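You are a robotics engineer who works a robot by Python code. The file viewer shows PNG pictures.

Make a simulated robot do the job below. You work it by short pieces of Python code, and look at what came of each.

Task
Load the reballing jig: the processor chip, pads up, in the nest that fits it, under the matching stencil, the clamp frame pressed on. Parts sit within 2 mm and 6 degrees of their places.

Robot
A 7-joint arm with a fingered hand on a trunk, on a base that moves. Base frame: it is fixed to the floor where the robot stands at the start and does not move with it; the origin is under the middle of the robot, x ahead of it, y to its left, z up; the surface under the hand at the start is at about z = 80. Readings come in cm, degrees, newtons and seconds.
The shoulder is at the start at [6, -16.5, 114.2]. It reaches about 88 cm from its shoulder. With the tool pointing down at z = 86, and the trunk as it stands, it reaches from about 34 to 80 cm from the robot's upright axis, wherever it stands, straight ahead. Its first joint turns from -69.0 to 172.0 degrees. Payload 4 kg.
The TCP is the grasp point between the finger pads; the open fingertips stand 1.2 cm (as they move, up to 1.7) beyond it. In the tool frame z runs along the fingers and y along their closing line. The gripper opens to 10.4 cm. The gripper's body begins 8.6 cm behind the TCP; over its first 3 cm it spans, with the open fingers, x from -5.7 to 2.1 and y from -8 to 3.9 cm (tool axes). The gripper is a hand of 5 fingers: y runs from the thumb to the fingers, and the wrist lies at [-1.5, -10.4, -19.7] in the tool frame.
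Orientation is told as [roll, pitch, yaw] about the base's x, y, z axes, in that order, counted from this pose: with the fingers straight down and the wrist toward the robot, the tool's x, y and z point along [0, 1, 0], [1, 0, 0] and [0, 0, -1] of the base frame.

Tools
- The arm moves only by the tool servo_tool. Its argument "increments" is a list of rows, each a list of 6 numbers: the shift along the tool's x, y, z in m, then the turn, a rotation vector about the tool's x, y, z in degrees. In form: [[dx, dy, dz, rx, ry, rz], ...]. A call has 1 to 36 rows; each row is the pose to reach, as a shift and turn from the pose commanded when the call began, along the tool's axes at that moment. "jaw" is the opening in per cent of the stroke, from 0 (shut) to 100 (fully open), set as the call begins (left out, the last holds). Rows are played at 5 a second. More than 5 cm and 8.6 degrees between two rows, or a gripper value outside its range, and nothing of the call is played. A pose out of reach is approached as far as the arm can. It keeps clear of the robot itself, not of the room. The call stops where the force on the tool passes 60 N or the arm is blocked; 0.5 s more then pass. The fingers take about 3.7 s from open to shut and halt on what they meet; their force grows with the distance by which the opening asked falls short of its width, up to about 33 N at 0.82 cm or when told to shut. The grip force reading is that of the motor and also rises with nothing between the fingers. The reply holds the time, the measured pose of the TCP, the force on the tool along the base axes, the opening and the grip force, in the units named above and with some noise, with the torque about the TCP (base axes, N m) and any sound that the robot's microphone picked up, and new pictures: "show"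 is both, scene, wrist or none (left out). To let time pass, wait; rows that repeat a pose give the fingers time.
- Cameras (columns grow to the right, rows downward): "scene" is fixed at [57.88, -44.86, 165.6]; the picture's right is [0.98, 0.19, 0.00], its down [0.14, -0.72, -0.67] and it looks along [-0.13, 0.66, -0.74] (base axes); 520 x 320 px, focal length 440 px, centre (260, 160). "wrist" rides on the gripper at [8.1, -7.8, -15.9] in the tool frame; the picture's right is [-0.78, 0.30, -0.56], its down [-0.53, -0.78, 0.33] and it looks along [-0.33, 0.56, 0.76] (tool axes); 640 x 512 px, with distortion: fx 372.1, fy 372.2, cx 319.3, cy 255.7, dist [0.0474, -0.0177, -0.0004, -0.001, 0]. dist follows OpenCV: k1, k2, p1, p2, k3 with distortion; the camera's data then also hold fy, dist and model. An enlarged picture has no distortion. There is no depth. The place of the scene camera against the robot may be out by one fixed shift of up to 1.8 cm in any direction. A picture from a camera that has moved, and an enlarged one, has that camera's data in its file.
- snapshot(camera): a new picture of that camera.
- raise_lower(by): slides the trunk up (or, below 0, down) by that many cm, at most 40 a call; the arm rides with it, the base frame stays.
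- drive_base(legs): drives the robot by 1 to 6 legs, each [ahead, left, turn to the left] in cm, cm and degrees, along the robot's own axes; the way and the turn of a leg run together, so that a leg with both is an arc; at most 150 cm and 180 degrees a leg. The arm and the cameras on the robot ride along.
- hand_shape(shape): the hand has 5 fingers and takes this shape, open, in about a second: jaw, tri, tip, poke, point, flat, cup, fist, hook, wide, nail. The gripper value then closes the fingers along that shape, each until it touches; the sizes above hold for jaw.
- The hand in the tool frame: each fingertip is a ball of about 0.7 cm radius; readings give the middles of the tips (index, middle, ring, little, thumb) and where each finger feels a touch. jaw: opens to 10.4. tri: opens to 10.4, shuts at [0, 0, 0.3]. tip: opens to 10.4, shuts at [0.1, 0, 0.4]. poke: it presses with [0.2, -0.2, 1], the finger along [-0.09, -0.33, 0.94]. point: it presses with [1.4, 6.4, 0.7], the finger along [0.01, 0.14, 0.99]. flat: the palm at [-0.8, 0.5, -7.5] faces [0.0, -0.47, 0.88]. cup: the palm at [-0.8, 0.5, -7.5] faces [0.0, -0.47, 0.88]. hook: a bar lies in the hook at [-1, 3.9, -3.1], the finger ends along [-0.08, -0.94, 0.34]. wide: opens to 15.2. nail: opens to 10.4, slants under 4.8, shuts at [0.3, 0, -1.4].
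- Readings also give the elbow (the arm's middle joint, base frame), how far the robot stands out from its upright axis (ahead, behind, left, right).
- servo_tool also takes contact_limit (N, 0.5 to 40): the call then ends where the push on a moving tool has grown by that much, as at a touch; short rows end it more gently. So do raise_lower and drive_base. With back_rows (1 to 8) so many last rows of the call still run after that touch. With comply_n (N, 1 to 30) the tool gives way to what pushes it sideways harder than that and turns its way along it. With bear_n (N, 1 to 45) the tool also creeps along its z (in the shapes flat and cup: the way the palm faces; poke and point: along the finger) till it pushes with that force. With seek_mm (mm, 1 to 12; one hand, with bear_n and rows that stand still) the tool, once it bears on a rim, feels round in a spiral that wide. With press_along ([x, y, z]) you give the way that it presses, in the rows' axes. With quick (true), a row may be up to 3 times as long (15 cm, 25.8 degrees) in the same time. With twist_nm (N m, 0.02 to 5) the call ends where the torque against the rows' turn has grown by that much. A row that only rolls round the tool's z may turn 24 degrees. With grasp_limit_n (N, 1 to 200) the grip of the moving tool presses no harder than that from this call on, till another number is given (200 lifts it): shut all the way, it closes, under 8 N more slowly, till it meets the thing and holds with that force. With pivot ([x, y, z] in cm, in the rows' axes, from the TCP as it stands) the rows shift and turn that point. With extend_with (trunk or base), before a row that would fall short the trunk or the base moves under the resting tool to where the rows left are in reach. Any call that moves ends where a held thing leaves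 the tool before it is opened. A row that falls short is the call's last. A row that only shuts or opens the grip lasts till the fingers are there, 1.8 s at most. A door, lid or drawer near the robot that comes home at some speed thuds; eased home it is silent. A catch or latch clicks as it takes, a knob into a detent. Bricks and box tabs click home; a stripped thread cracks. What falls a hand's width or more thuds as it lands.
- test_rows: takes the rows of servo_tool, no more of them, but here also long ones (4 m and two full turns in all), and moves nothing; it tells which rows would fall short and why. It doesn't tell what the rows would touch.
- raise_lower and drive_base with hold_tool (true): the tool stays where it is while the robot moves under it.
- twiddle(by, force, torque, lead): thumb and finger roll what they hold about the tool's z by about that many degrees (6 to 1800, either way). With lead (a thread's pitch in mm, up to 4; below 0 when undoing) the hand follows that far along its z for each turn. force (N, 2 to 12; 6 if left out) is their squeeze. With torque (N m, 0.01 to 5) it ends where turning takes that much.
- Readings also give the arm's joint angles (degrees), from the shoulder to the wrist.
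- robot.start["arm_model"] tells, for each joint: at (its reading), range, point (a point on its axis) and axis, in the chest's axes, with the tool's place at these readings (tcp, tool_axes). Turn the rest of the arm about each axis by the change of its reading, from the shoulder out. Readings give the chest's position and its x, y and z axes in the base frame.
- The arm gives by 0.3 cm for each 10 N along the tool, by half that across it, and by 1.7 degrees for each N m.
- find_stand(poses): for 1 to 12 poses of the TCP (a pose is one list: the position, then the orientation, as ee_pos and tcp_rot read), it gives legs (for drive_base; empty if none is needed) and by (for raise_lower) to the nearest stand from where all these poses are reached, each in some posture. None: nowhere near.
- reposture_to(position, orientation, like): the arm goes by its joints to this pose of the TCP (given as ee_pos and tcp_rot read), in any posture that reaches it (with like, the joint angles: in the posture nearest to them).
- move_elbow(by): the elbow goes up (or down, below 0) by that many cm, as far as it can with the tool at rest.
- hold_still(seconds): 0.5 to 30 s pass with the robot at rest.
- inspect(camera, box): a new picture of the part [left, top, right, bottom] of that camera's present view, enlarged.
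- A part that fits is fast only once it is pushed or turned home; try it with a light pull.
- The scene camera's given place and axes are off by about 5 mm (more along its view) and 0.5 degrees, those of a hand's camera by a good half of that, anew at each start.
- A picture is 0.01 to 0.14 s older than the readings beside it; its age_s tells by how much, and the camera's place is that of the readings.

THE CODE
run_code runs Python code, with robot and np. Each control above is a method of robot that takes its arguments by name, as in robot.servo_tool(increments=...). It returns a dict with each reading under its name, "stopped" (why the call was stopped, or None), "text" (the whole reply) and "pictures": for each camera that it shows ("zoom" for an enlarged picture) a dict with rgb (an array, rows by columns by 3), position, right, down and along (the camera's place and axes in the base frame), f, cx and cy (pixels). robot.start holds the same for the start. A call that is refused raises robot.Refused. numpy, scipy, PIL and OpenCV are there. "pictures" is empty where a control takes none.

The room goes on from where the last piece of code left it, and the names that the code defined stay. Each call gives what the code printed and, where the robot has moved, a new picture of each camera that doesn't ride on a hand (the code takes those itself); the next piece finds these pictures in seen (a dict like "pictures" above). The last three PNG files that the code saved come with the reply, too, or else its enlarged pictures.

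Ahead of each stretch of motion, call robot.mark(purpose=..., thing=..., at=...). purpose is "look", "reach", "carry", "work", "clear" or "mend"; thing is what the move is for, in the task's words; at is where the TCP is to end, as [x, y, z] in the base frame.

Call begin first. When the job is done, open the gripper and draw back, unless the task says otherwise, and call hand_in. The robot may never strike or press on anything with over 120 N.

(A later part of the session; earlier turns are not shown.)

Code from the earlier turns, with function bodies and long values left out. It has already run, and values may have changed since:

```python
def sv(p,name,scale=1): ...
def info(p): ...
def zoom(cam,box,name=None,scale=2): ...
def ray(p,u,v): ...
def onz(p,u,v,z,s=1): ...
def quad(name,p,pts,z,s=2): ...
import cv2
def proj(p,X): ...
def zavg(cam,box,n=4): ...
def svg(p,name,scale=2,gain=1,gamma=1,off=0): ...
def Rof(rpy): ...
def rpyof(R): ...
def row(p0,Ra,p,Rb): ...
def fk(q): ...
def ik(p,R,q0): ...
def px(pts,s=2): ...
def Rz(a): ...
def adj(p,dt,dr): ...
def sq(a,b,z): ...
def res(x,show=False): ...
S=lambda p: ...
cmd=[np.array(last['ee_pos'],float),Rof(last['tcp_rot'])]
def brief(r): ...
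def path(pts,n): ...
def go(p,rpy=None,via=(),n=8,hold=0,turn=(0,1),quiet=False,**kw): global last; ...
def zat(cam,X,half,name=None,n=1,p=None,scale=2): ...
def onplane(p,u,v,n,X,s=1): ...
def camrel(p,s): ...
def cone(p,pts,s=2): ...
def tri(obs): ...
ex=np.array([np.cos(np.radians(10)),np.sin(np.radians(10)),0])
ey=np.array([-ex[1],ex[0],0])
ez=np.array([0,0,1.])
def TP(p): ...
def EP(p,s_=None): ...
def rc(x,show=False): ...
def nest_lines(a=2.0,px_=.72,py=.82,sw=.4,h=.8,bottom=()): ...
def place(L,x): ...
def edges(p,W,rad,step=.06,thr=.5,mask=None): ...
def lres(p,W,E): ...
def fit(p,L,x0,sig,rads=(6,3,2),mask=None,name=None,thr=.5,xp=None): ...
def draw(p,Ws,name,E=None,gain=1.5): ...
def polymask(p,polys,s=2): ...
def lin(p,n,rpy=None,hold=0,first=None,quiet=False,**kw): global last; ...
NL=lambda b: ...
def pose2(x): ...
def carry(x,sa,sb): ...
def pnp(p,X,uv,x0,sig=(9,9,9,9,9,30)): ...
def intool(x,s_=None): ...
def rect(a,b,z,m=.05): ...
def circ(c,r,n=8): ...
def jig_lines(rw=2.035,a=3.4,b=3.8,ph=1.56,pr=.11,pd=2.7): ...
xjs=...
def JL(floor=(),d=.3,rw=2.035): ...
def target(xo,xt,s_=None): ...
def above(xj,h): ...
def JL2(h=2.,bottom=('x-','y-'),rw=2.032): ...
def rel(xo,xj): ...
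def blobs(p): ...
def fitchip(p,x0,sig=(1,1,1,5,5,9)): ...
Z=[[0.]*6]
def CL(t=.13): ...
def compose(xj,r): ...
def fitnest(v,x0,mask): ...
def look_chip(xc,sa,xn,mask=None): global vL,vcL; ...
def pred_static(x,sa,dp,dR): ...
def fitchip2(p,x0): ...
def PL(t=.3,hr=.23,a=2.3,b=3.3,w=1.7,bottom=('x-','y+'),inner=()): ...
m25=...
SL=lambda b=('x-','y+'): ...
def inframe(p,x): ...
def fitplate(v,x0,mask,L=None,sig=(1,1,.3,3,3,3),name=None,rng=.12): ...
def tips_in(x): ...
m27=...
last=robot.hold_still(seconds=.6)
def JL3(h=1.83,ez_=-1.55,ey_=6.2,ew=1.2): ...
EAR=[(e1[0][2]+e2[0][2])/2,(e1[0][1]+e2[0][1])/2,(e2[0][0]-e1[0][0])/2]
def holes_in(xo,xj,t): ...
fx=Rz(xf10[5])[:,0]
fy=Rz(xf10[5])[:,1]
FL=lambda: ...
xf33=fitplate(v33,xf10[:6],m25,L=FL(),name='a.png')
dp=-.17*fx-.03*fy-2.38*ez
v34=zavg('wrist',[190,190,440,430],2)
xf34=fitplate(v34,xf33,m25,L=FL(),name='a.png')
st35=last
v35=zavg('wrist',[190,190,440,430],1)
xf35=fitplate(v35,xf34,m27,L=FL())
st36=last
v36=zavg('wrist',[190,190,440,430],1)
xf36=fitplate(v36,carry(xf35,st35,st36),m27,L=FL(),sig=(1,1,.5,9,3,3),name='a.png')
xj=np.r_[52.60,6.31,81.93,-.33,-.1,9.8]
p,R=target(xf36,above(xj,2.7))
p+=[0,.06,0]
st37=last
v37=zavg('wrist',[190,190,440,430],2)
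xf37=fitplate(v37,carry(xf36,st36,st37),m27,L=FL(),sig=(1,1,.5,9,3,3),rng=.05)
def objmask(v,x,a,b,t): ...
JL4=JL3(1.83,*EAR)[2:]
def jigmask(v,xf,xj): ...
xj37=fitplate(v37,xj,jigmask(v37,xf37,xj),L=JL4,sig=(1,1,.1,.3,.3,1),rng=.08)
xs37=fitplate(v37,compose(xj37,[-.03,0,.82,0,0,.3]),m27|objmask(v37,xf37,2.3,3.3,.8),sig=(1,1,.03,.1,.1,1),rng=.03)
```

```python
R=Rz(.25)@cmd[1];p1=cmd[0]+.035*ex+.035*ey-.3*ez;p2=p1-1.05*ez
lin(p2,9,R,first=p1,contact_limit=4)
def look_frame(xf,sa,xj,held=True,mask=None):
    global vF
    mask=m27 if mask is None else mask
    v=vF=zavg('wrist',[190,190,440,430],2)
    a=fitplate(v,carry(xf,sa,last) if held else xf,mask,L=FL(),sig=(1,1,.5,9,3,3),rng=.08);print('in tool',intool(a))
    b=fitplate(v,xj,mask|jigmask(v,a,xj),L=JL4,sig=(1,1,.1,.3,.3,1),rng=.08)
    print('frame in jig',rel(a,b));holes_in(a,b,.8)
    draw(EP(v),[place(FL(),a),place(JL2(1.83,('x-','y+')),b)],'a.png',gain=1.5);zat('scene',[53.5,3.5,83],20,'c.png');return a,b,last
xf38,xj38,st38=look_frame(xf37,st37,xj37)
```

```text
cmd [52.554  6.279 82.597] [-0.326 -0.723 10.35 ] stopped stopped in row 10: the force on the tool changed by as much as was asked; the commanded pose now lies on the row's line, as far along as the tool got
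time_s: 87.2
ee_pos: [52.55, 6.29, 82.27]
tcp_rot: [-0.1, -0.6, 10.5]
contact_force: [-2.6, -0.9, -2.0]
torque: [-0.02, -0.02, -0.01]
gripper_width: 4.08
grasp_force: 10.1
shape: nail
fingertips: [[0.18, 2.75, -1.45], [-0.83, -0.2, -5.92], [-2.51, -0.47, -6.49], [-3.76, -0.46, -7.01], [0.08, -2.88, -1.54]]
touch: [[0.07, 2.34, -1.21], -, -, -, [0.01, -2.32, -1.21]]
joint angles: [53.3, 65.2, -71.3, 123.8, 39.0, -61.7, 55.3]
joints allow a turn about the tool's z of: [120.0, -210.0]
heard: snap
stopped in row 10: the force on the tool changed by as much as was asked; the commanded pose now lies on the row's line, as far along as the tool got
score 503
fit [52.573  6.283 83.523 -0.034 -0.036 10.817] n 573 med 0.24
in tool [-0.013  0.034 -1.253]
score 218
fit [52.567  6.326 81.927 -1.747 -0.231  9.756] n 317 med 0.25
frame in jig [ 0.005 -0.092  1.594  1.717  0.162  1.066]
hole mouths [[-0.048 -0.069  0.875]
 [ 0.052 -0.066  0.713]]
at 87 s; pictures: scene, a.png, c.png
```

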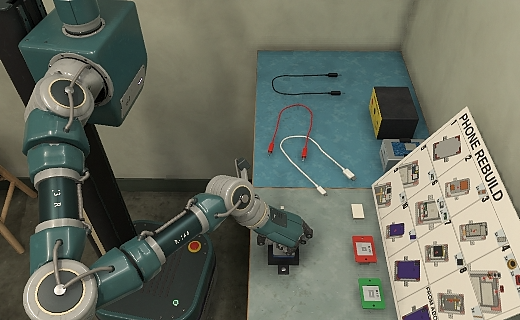

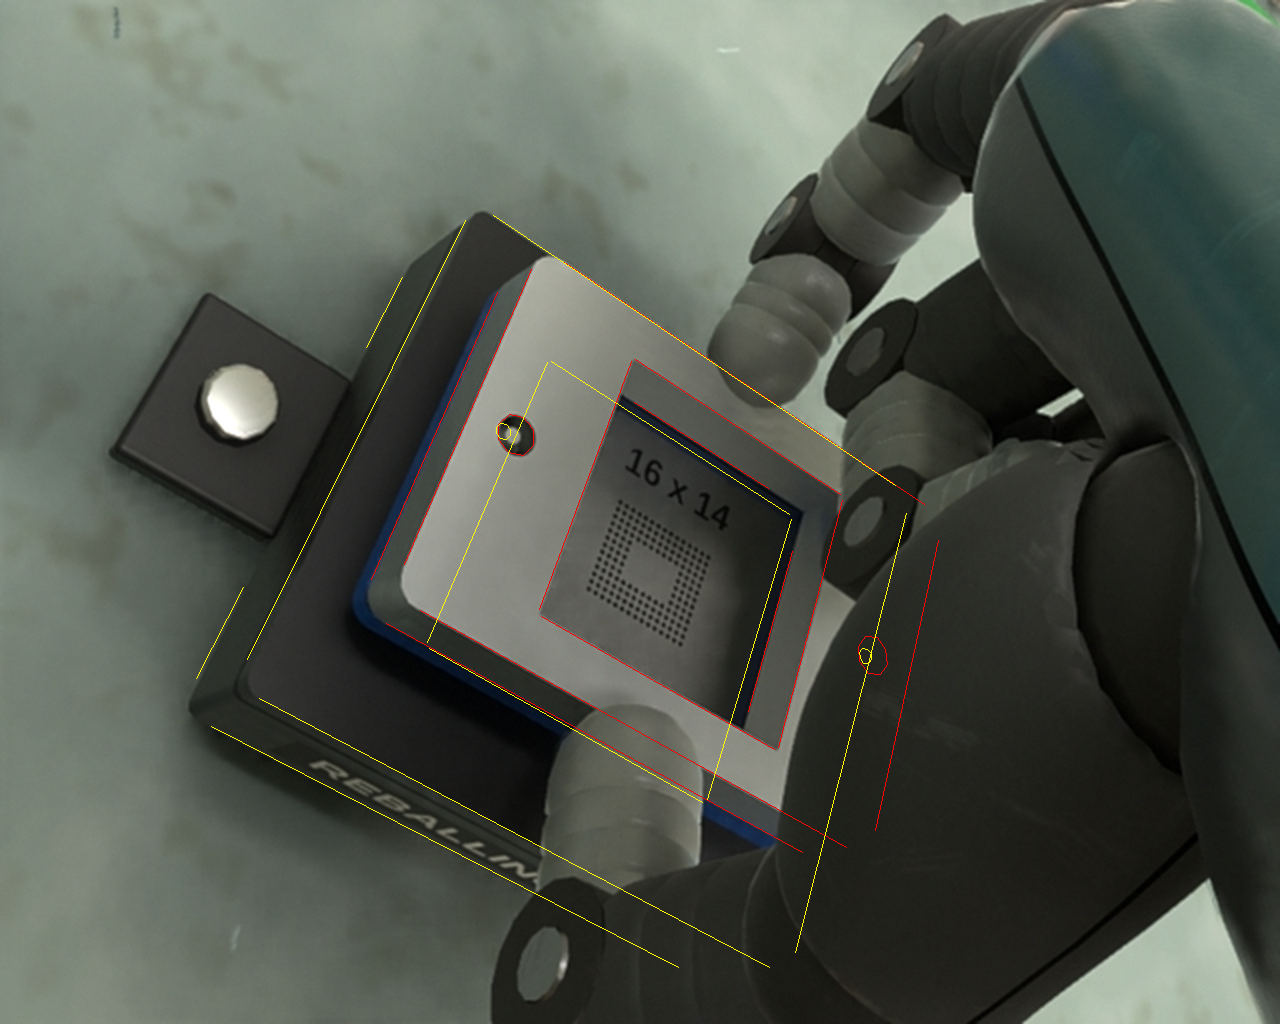

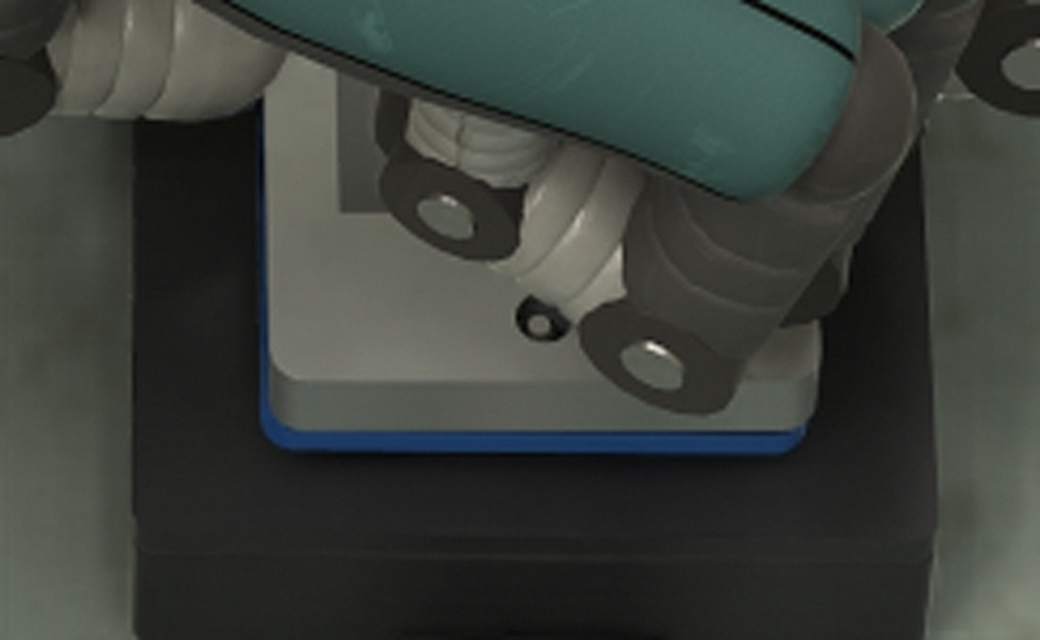

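```python
robot.mark(purpose='work',thing='the clamp frame: press it home, then a light pull',at=[52.55,6.29,82.2])
sA=zavg('scene',[264,224,304,262],2)
rp=robot.servo_tool(increments=Z*7,bear_n=8);brief(rp);last=rp
sB=zavg('scene',[264,224,304,262],1)
up=82.27+.13-rp['ee_pos'][2];print(up)
rows=[[0,0,-float(up*k/4)/100,0,0,0] for k in (1,2,3,4,4,4)]
last=robot.servo_tool(increments=rows);brief(last)
cmd[0][2]=last['ee_pos'][2]+.32
sC=zavg('scene',[264,224,304,262],1)
sv({'rgb':np.concatenate([q['rgb'][:,90:430] for q in (sA,sB,sC)],1)},'b.png',1.6)
vC=zavg('wrist',[190,190,440,430],1);sv(vC,'a.png',2)
```

```text
time_s: 88.8
ee_pos: [52.6, 6.3, 82.21]
tcp_rot: [-0.1, -0.9, 10.5]
contact_force: [-3.8, 0.6, 6.6]
mean force: [-3.52, 0.66, 6.3]
torque: [-0.03, 0.08, -0.02]
gripper_width: 4.12
grasp_force: 10.2
shape: nail
fingertips: [[0.18, 2.75, -1.45], [-0.83, -0.2, -5.92], [-2.51, -0.47, -6.49], [-3.76, -0.46, -7.01], [0.08, -2.88, -1.54]]
touch: [[0.04, 2.3, -1.27], -, -, -, [-0.11, -2.26, -1.07]]
joint angles: [53.0, 65.1, -71.2, 123.5, 38.7, -61.3, 55.3]
joints allow a turn about the tool's z of: [120.0, -210.0]
0.18999999999999773
time_s: 90.1
ee_pos: [52.61, 6.29, 82.22]
tcp_rot: [-0.2, -0.8, 10.5]
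contact_force: [-3.7, 1.4, 5.1]
mean force: [-4.5, 0.98, 5.14]
torque: [-0.07, 0.05, 0.01]
gripper_width: 4.11
grasp_force: 9.9
shape: nail
fingertips: [[0.18, 2.75, -1.45], [-0.83, -0.2, -5.92], [-2.51, -0.47, -6.49], [-3.76, -0.46, -7.01], [0.08, -2.88, -1.54]]
touch: [[-0.01, 2.2, -1.39], -, -, -, [-0.09, -2.32, -1.14]]
joint angles: [53.1, 65.1, -71.2, 123.4, 38.8, -61.3, 55.1]
joints allow a turn about the tool's z of: [120.0, -210.0]
at 90 s; pictures: scene, b.png, a.png
```

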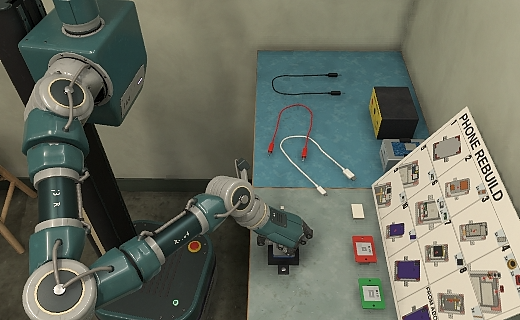

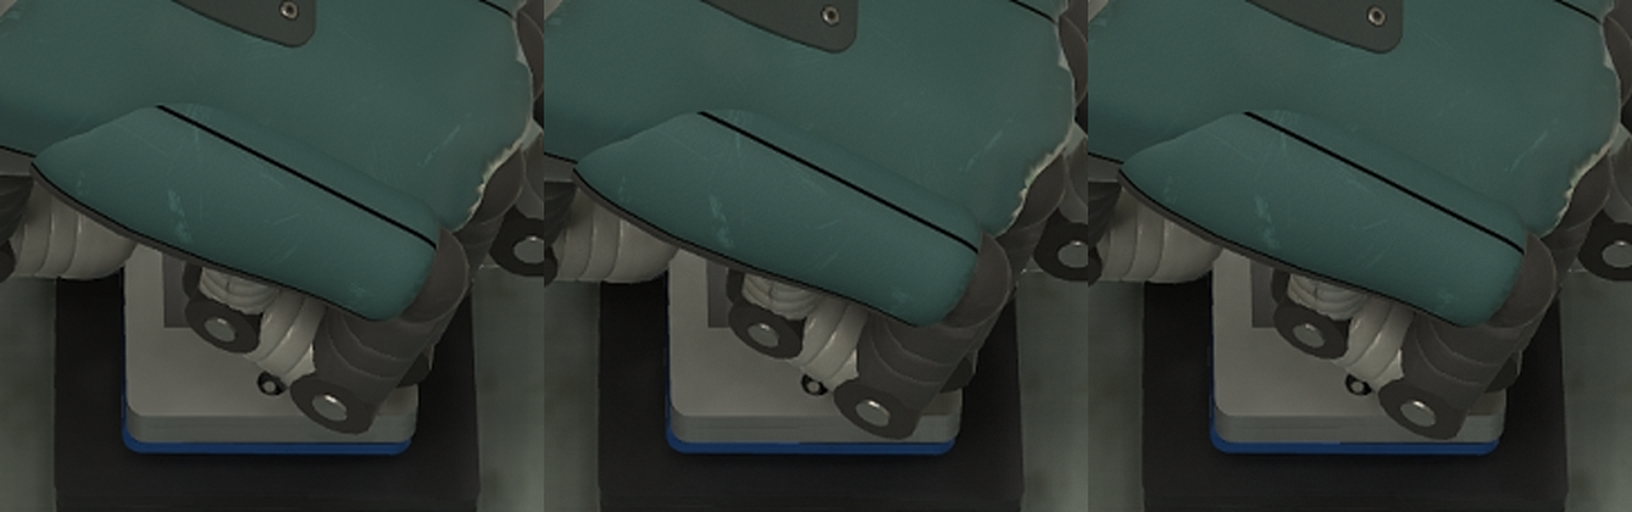

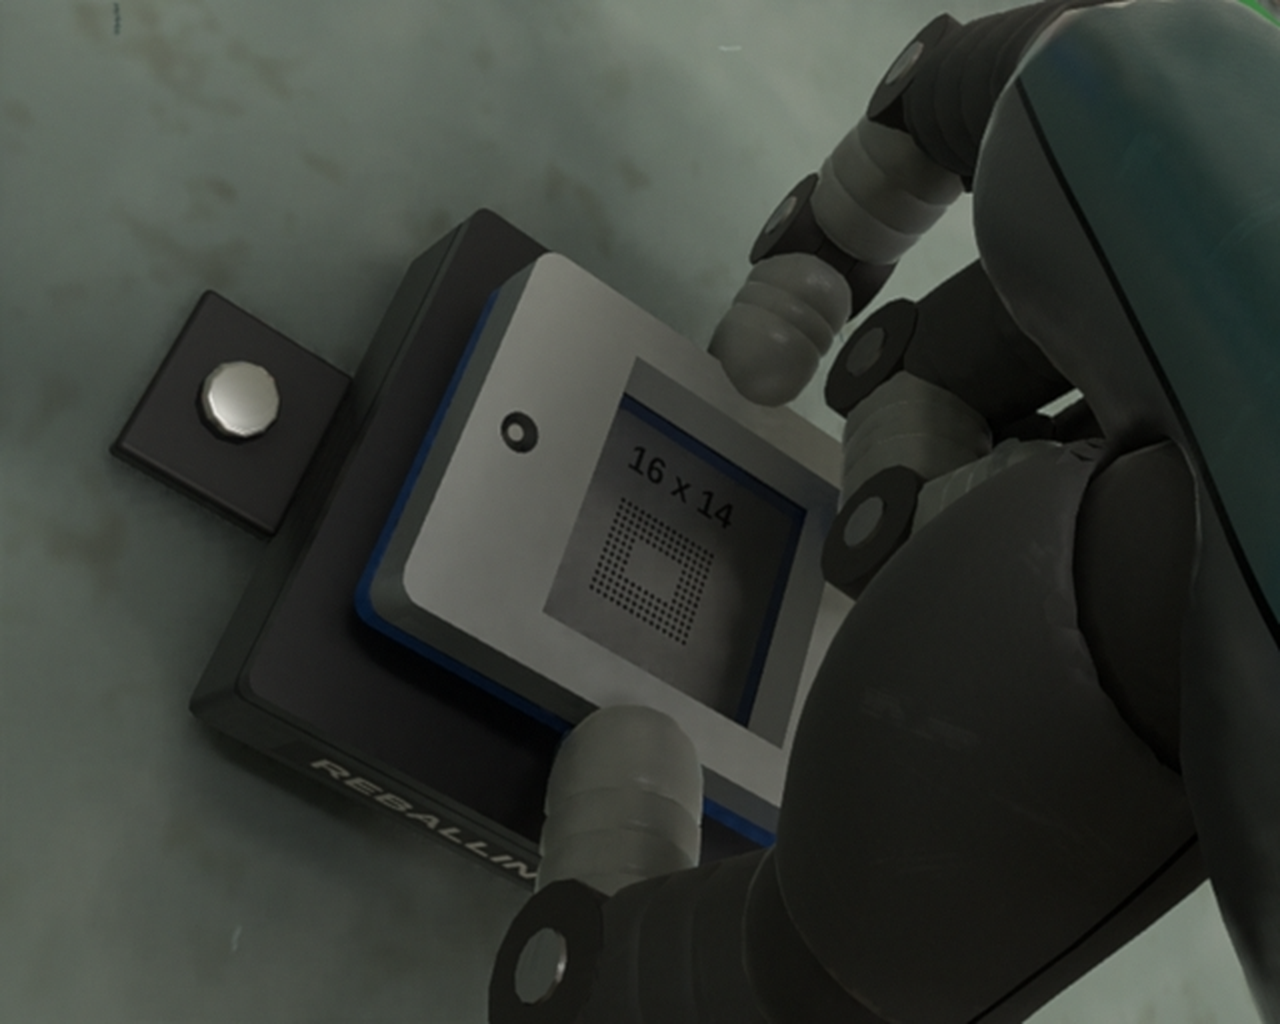

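```python
rows=[[0,-.0002*k,-.0035*k/3,0,0,0] for k in (1,2,3,3,3)]
last=robot.servo_tool(increments=rows);brief(last)
sD=zavg('scene',[264,224,304,262],1)
sv({'rgb':np.concatenate([q['rgb'][:,90:430] for q in (sA,sC,sD)],1)},'b.png',1.6)
```

```text
time_s: 91.2
ee_pos: [52.6, 6.32, 82.19]
tcp_rot: [-0.2, -0.7, 10.5]
contact_force: [0.8, 0.8, -0.4]
mean force: [-0.13, 1.41, -0.62]
torque: [0.01, 0.03, -0.04]
gripper_width: 4.11
grasp_force: 9.7
shape: nail
fingertips: [[0.18, 2.75, -1.45], [-0.83, -0.2, -5.92], [-2.51, -0.47, -6.49], [-3.76, -0.46, -7.01], [0.08, -2.88, -1.54]]
touch: [[0.04, 2.27, -1.37], -, -, -, [0.06, -2.34, -1.3]]
joint angles: [53.1, 65.3, -71.1, 123.8, 38.8, -61.6, 55.3]
joints allow a turn about the tool's z of: [120.0, -210.0]
at 91 s; pictures: scene, b.png
```

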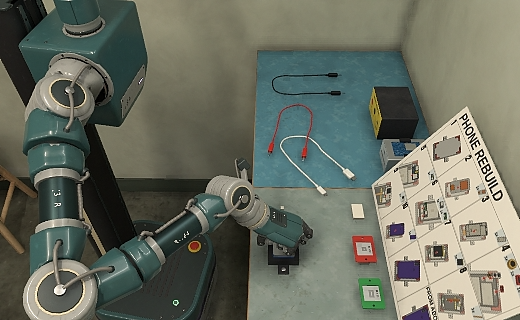

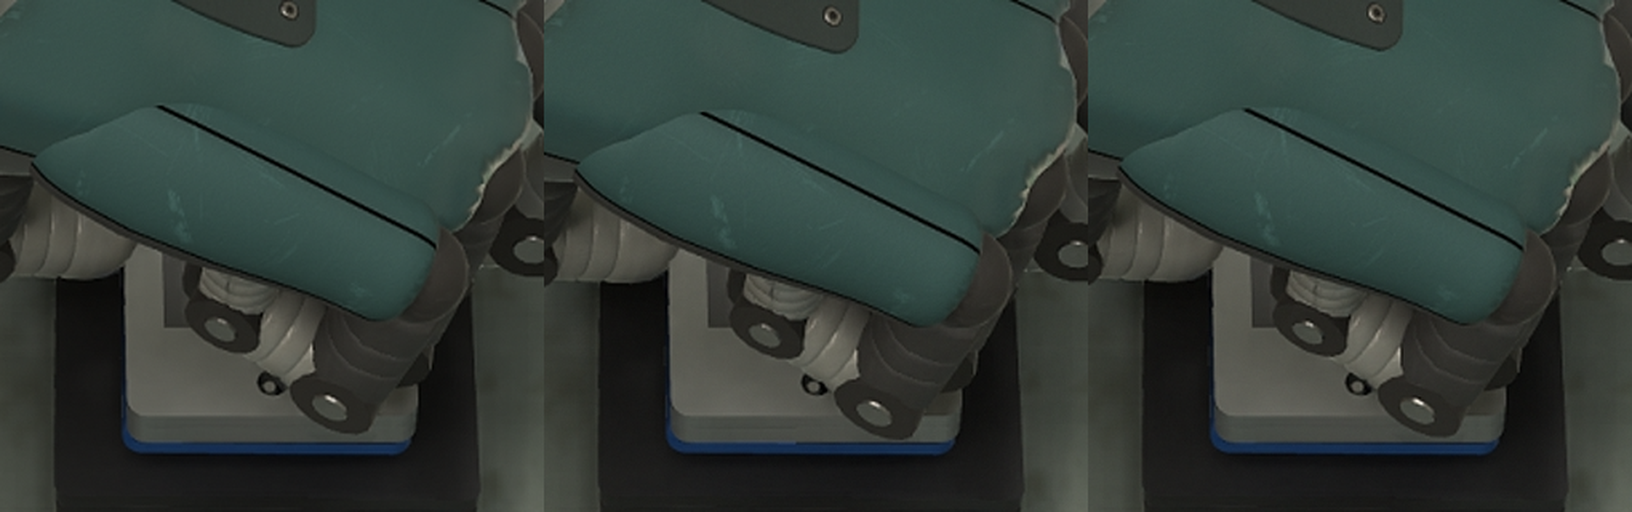

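```python
rows=[[0,0,-.0016*k/2,0,0,0] for k in (1,2,2,2)]
last=robot.servo_tool(increments=rows);brief(last)
sE=zavg('scene',[264,224,304,262],1)
sv({'rgb':np.concatenate([q['rgb'][:,90:430] for q in (sC,sD,sE)],1)},'b.png',1.6)
for q in (sA,sB,sC,sD,sE):
    pr=q['rgb'][245:295,185:240].mean(1);g_=np.linalg.norm(np.diff(pr,axis=0),axis=1)
    print([round(float((g_[a:b]**2*np.arange(a,b)).sum()/(g_[a:b]**2).sum())+245,2) for a,b in ((8,21),(26,35))])
```

```text
time_s: 92.1
ee_pos: [52.6, 6.26, 82.29]
tcp_rot: [-0.2, -0.7, 10.5]
contact_force: [1.0, 2.6, -2.2]
mean force: [1.37, 2.13, -3.1]
torque: [0.0, -0.02, 0.04]
gripper_width: 4.11
grasp_force: 10.0
shape: nail
fingertips: [[0.18, 2.75, -1.45], [-0.83, -0.2, -5.92], [-2.51, -0.47, -6.49], [-3.76, -0.46, -7.01], [0.08, -2.88, -1.54]]
touch: [[-0.08, 2.27, -1.13], -, -, -, [0.07, -2.28, -1.08]]
joint angles: [53.2, 65.4, -71.0, 124.0, 39.0, -61.7, 55.2]
joints allow a turn about the tool's z of: [120.0, -210.0]
[258.92, 275.57]
[258.96, 275.59]
[258.94, 275.6]
[258.93, 275.6]
[258.9, 275.57]
at 92 s; pictures: scene, b.png
```

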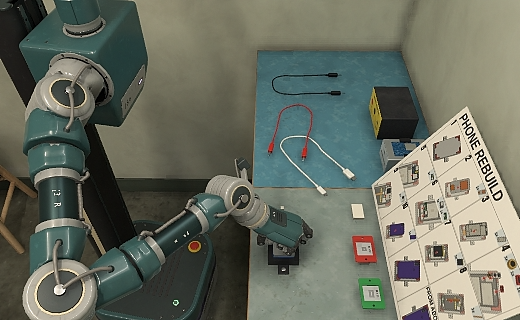

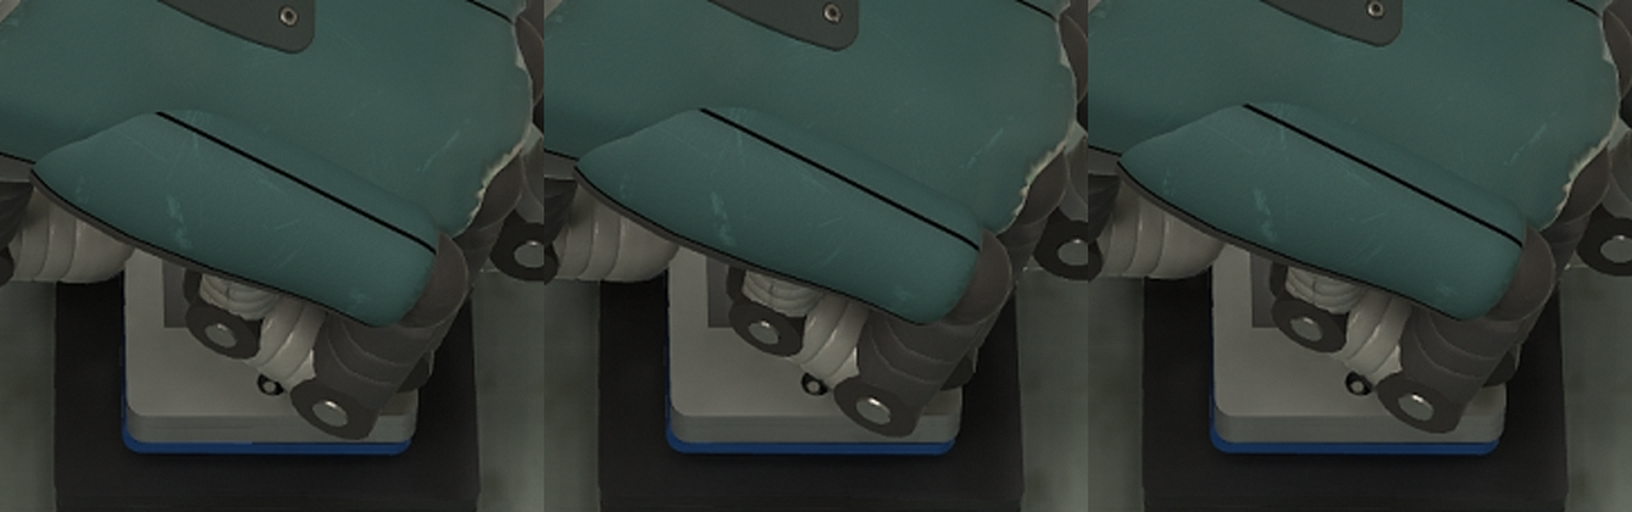

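```python
cmd[0]=np.array(last['ee_pos'],float);cmd[1]=Rof(last['tcp_rot'])
robot.mark(purpose='clear',thing='the clamp frame and the loaded jig',at=[51.5,9.0,95.0])
lin(cmd[0]-.1*ez,1,jaw=49,quiet=True);print(last['gripper_width'],last['contact_force'],last['fingertips'][0],last['fingertips'][4])
go(cmd[0]+2.6*ez,n=3,quiet=True);print(last['stopped'],last['contact_force'])
go([51.5,9,95],n=7,jaw=100)
sF=zat('scene',[53,6,82.6],27,'b.png',n=3)
vF=zat('wrist',[52.6,6.3,82.8],95,'a.png',n=2)
xjF=fit(S(sF),np.array(rect(3.4,3.8,0,.3))[[1,3]].tolist()+[[[-3.1,3.8,0],[-2.6,3.8,0]],[[2.7,3.8,0],[3.1,3.8,0]]]+np.zeros((1,1,1)) [:0].tolist() and np.array(np.array(rect(3.4,3.8,0,.3))[[1,3]].tolist()+[[[-3.1,3.8,0],[-2.6,3.8,0]],[[2.7,3.8,0],[3.1,3.8,0]]]),xjs[:6],[.02,.02,.02,.05,.05,.1],rads=(2,2))
xfF=fit(S(sF),PL(.8,.226,2.3,3.3,1.7,('y-',),('y+',)),compose(xjs[:6],[0,0,1.62,0,0,.8]),[.2,.2,.1,1,1,2],rads=(4,3,2));print('frame in jig (scene)',rel(xfF,xjs[:6]))
xfW=fitplate(vF,xf38,None,L=FL(),rng=.15)
xjW=fitplate(vF,compose(xfW,[0,0,-1.62,0,0,-.8]),objmask(vF,xfW,2.35,3.35,1.1),L=JL4,sig=(1,1,.2,.3,.3,1),rng=.04);print('frame in jig (wrist)',rel(xfW,xjW))
z=zoom('scene',[245,60,430,320],'c.png',3)
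```

```text
5.08 [-0.4, 0.1, -0.3] [0.12, 3.16, -1.22] [0.02, -3.3, -1.34]
None [-0.1, -0.2, 0.0]
cmd [51.5  9.  95. ] [-0.2 -0.7 10.5] stopped None
time_s: 96.2
ee_pos: [51.48, 8.87, 95.24]
tcp_rot: [-0.2, -0.8, 10.5]
contact_force: [0.2, 0.1, -0.2]
torque: [0.02, -0.02, -0.03]
gripper_width: 9.53
grasp_force: 0.0
shape: nail
fingertips: [[-0.04, 5.32, 0.37], [-0.83, -0.37, -4.71], [-2.46, -0.73, -5.61], [-3.63, -0.82, -6.23], [0.0, -6.01, 0.07]]
joint angles: [66.7, 62.7, -61.8, 131.0, 55.9, -80.0, 54.3]
joints allow a turn about the tool's z of: [110.0, -220.0]
fit [52.989  6.122 81.622 -0.245 -0.055 10.066] n 245 med 0.25
fit [52.993  6.1   83.302 -0.047  0.026 10.91 ] n 671 med 0.21
frame in jig (scene) [ 0.012 -0.023  1.674  0.199  0.085  0.82 ]
score 699
fit [52.697  6.179 83.763 -0.148 -0.274 10.72 ] n 816 med 0.25
score 326
fit [52.725  6.134 81.967 -0.124 -1.692 10.05 ] n 482 med 0.24
frame in jig (wrist) [ 0.033  0.045  1.795 -0.005  1.417  0.673]
at 100 s; pictures: scene, b.png, a.png, c.png
```

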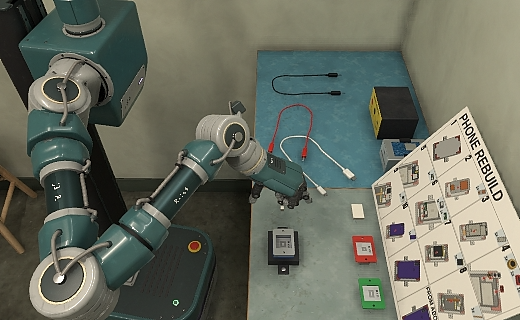

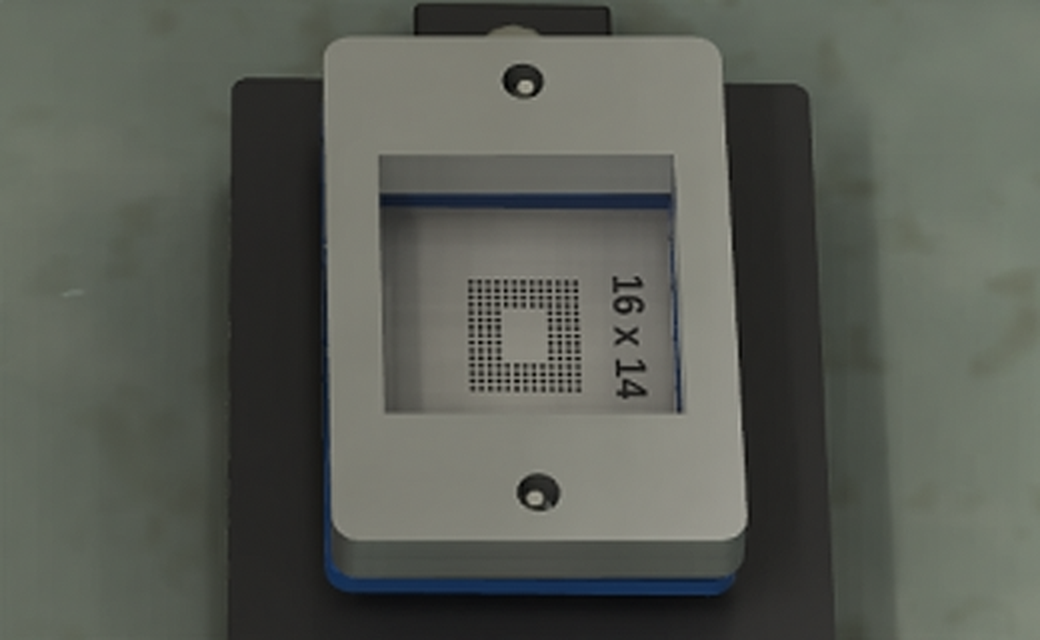

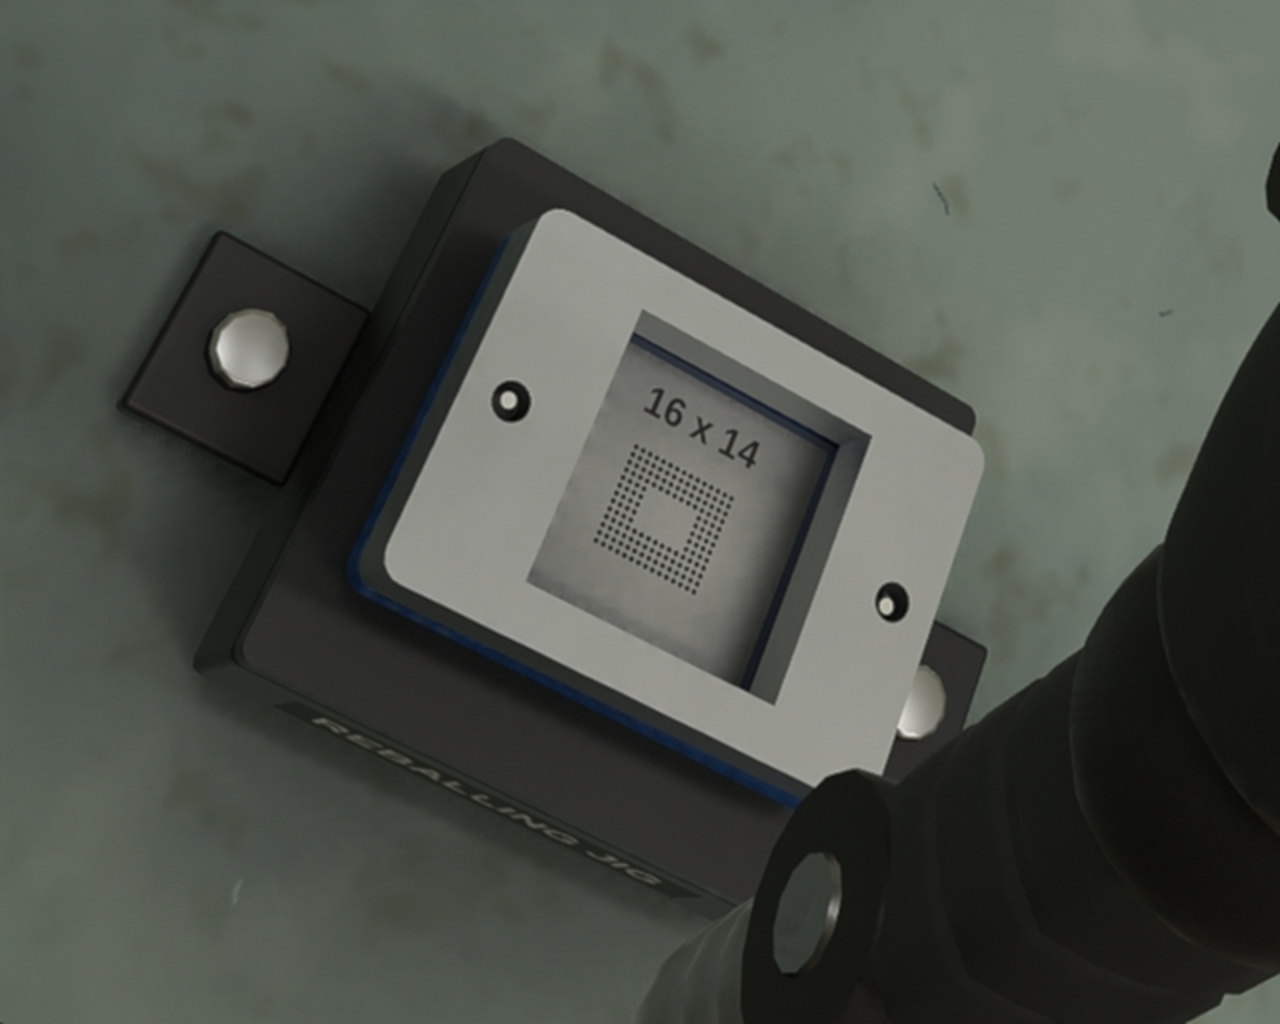

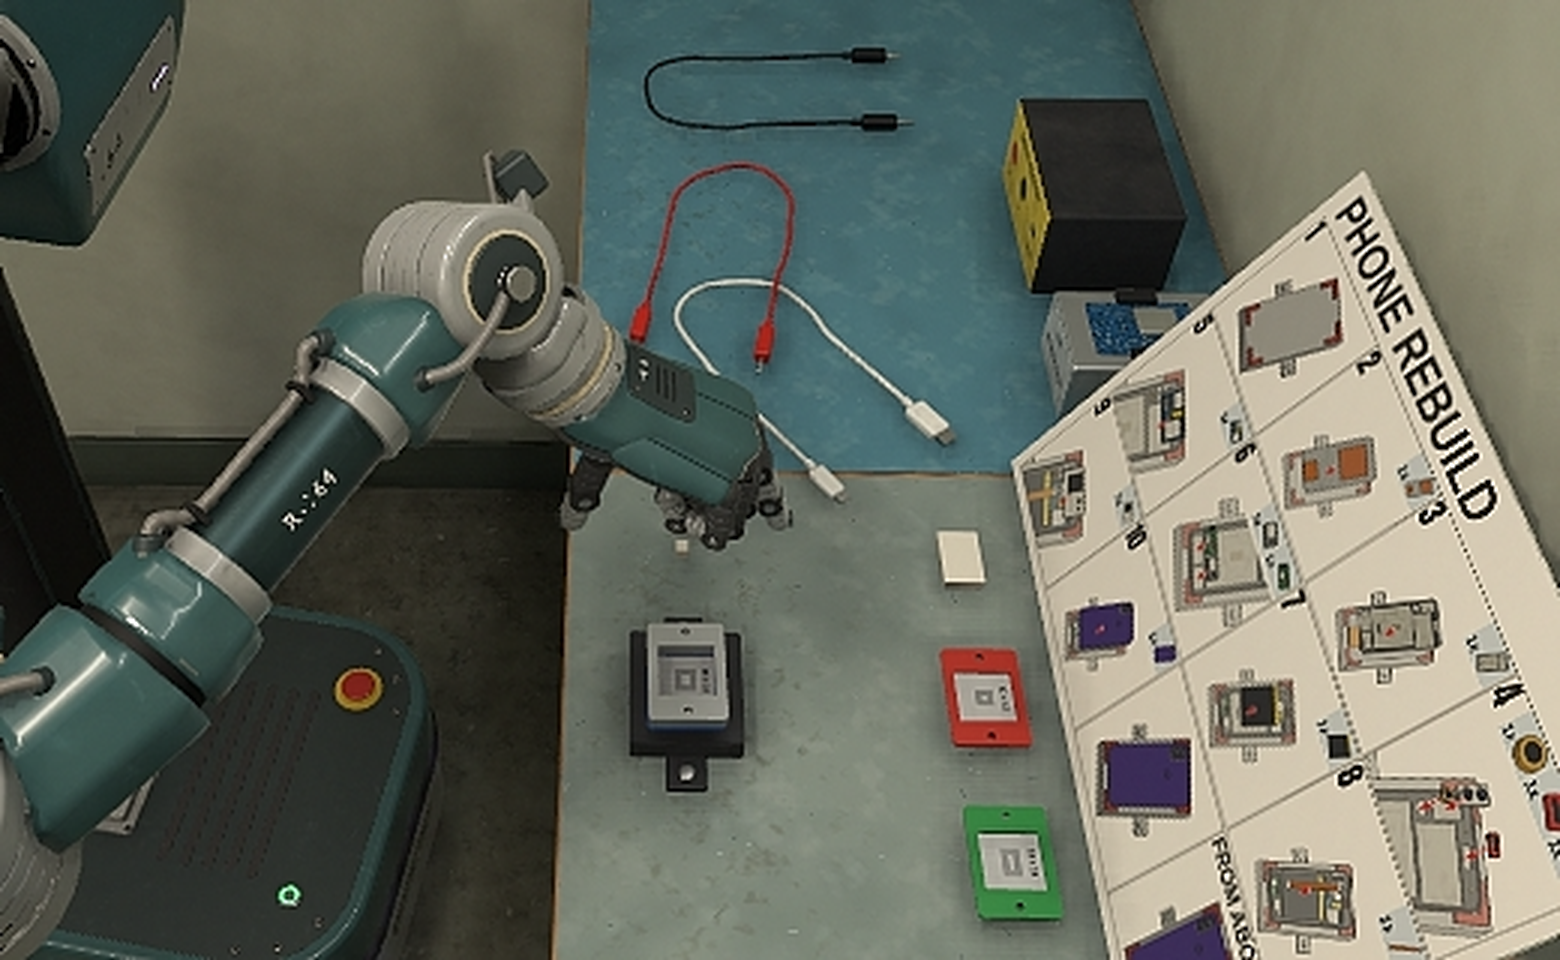

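```python
A=inframe(EP(vF),xfW);B=inframe(S(sF),xfF)
print('pins',tri([(A,(508,400),2),(B,(525,87),2)]),tri([(A,(886,606),2),(B,(535,498),2)]))
for a,b in [((636,446),(576,281)),((732,497),(579,389)),((695,592),(473,389)),((596,540),(471,281))]: print('pattern',tri([(A,a,2),(B,b,2)]))
```

```text
pins (array([ 0.033,  2.693, -0.119]), [np.float64(0.002), np.float64(0.002)]) (array([-0.032, -2.7  , -0.115]), [np.float64(0.006), np.float64(0.006)])
pattern (array([ 0.578,  0.698, -1.085]), [np.float64(0.011), np.float64(0.011)])
pattern (array([ 0.57 , -0.715, -1.092]), [np.float64(0.001), np.float64(0.001)])
pattern (array([-0.638, -0.714, -1.096]), [np.float64(0.007), np.float64(0.007)])
pattern (array([-0.624,  0.704, -1.093]), [np.float64(0.009), np.float64(0.009)])
at 100 s; pictures: none, as the robot has not moved
```

Request:
hand_in()

```text
Handed in.
```

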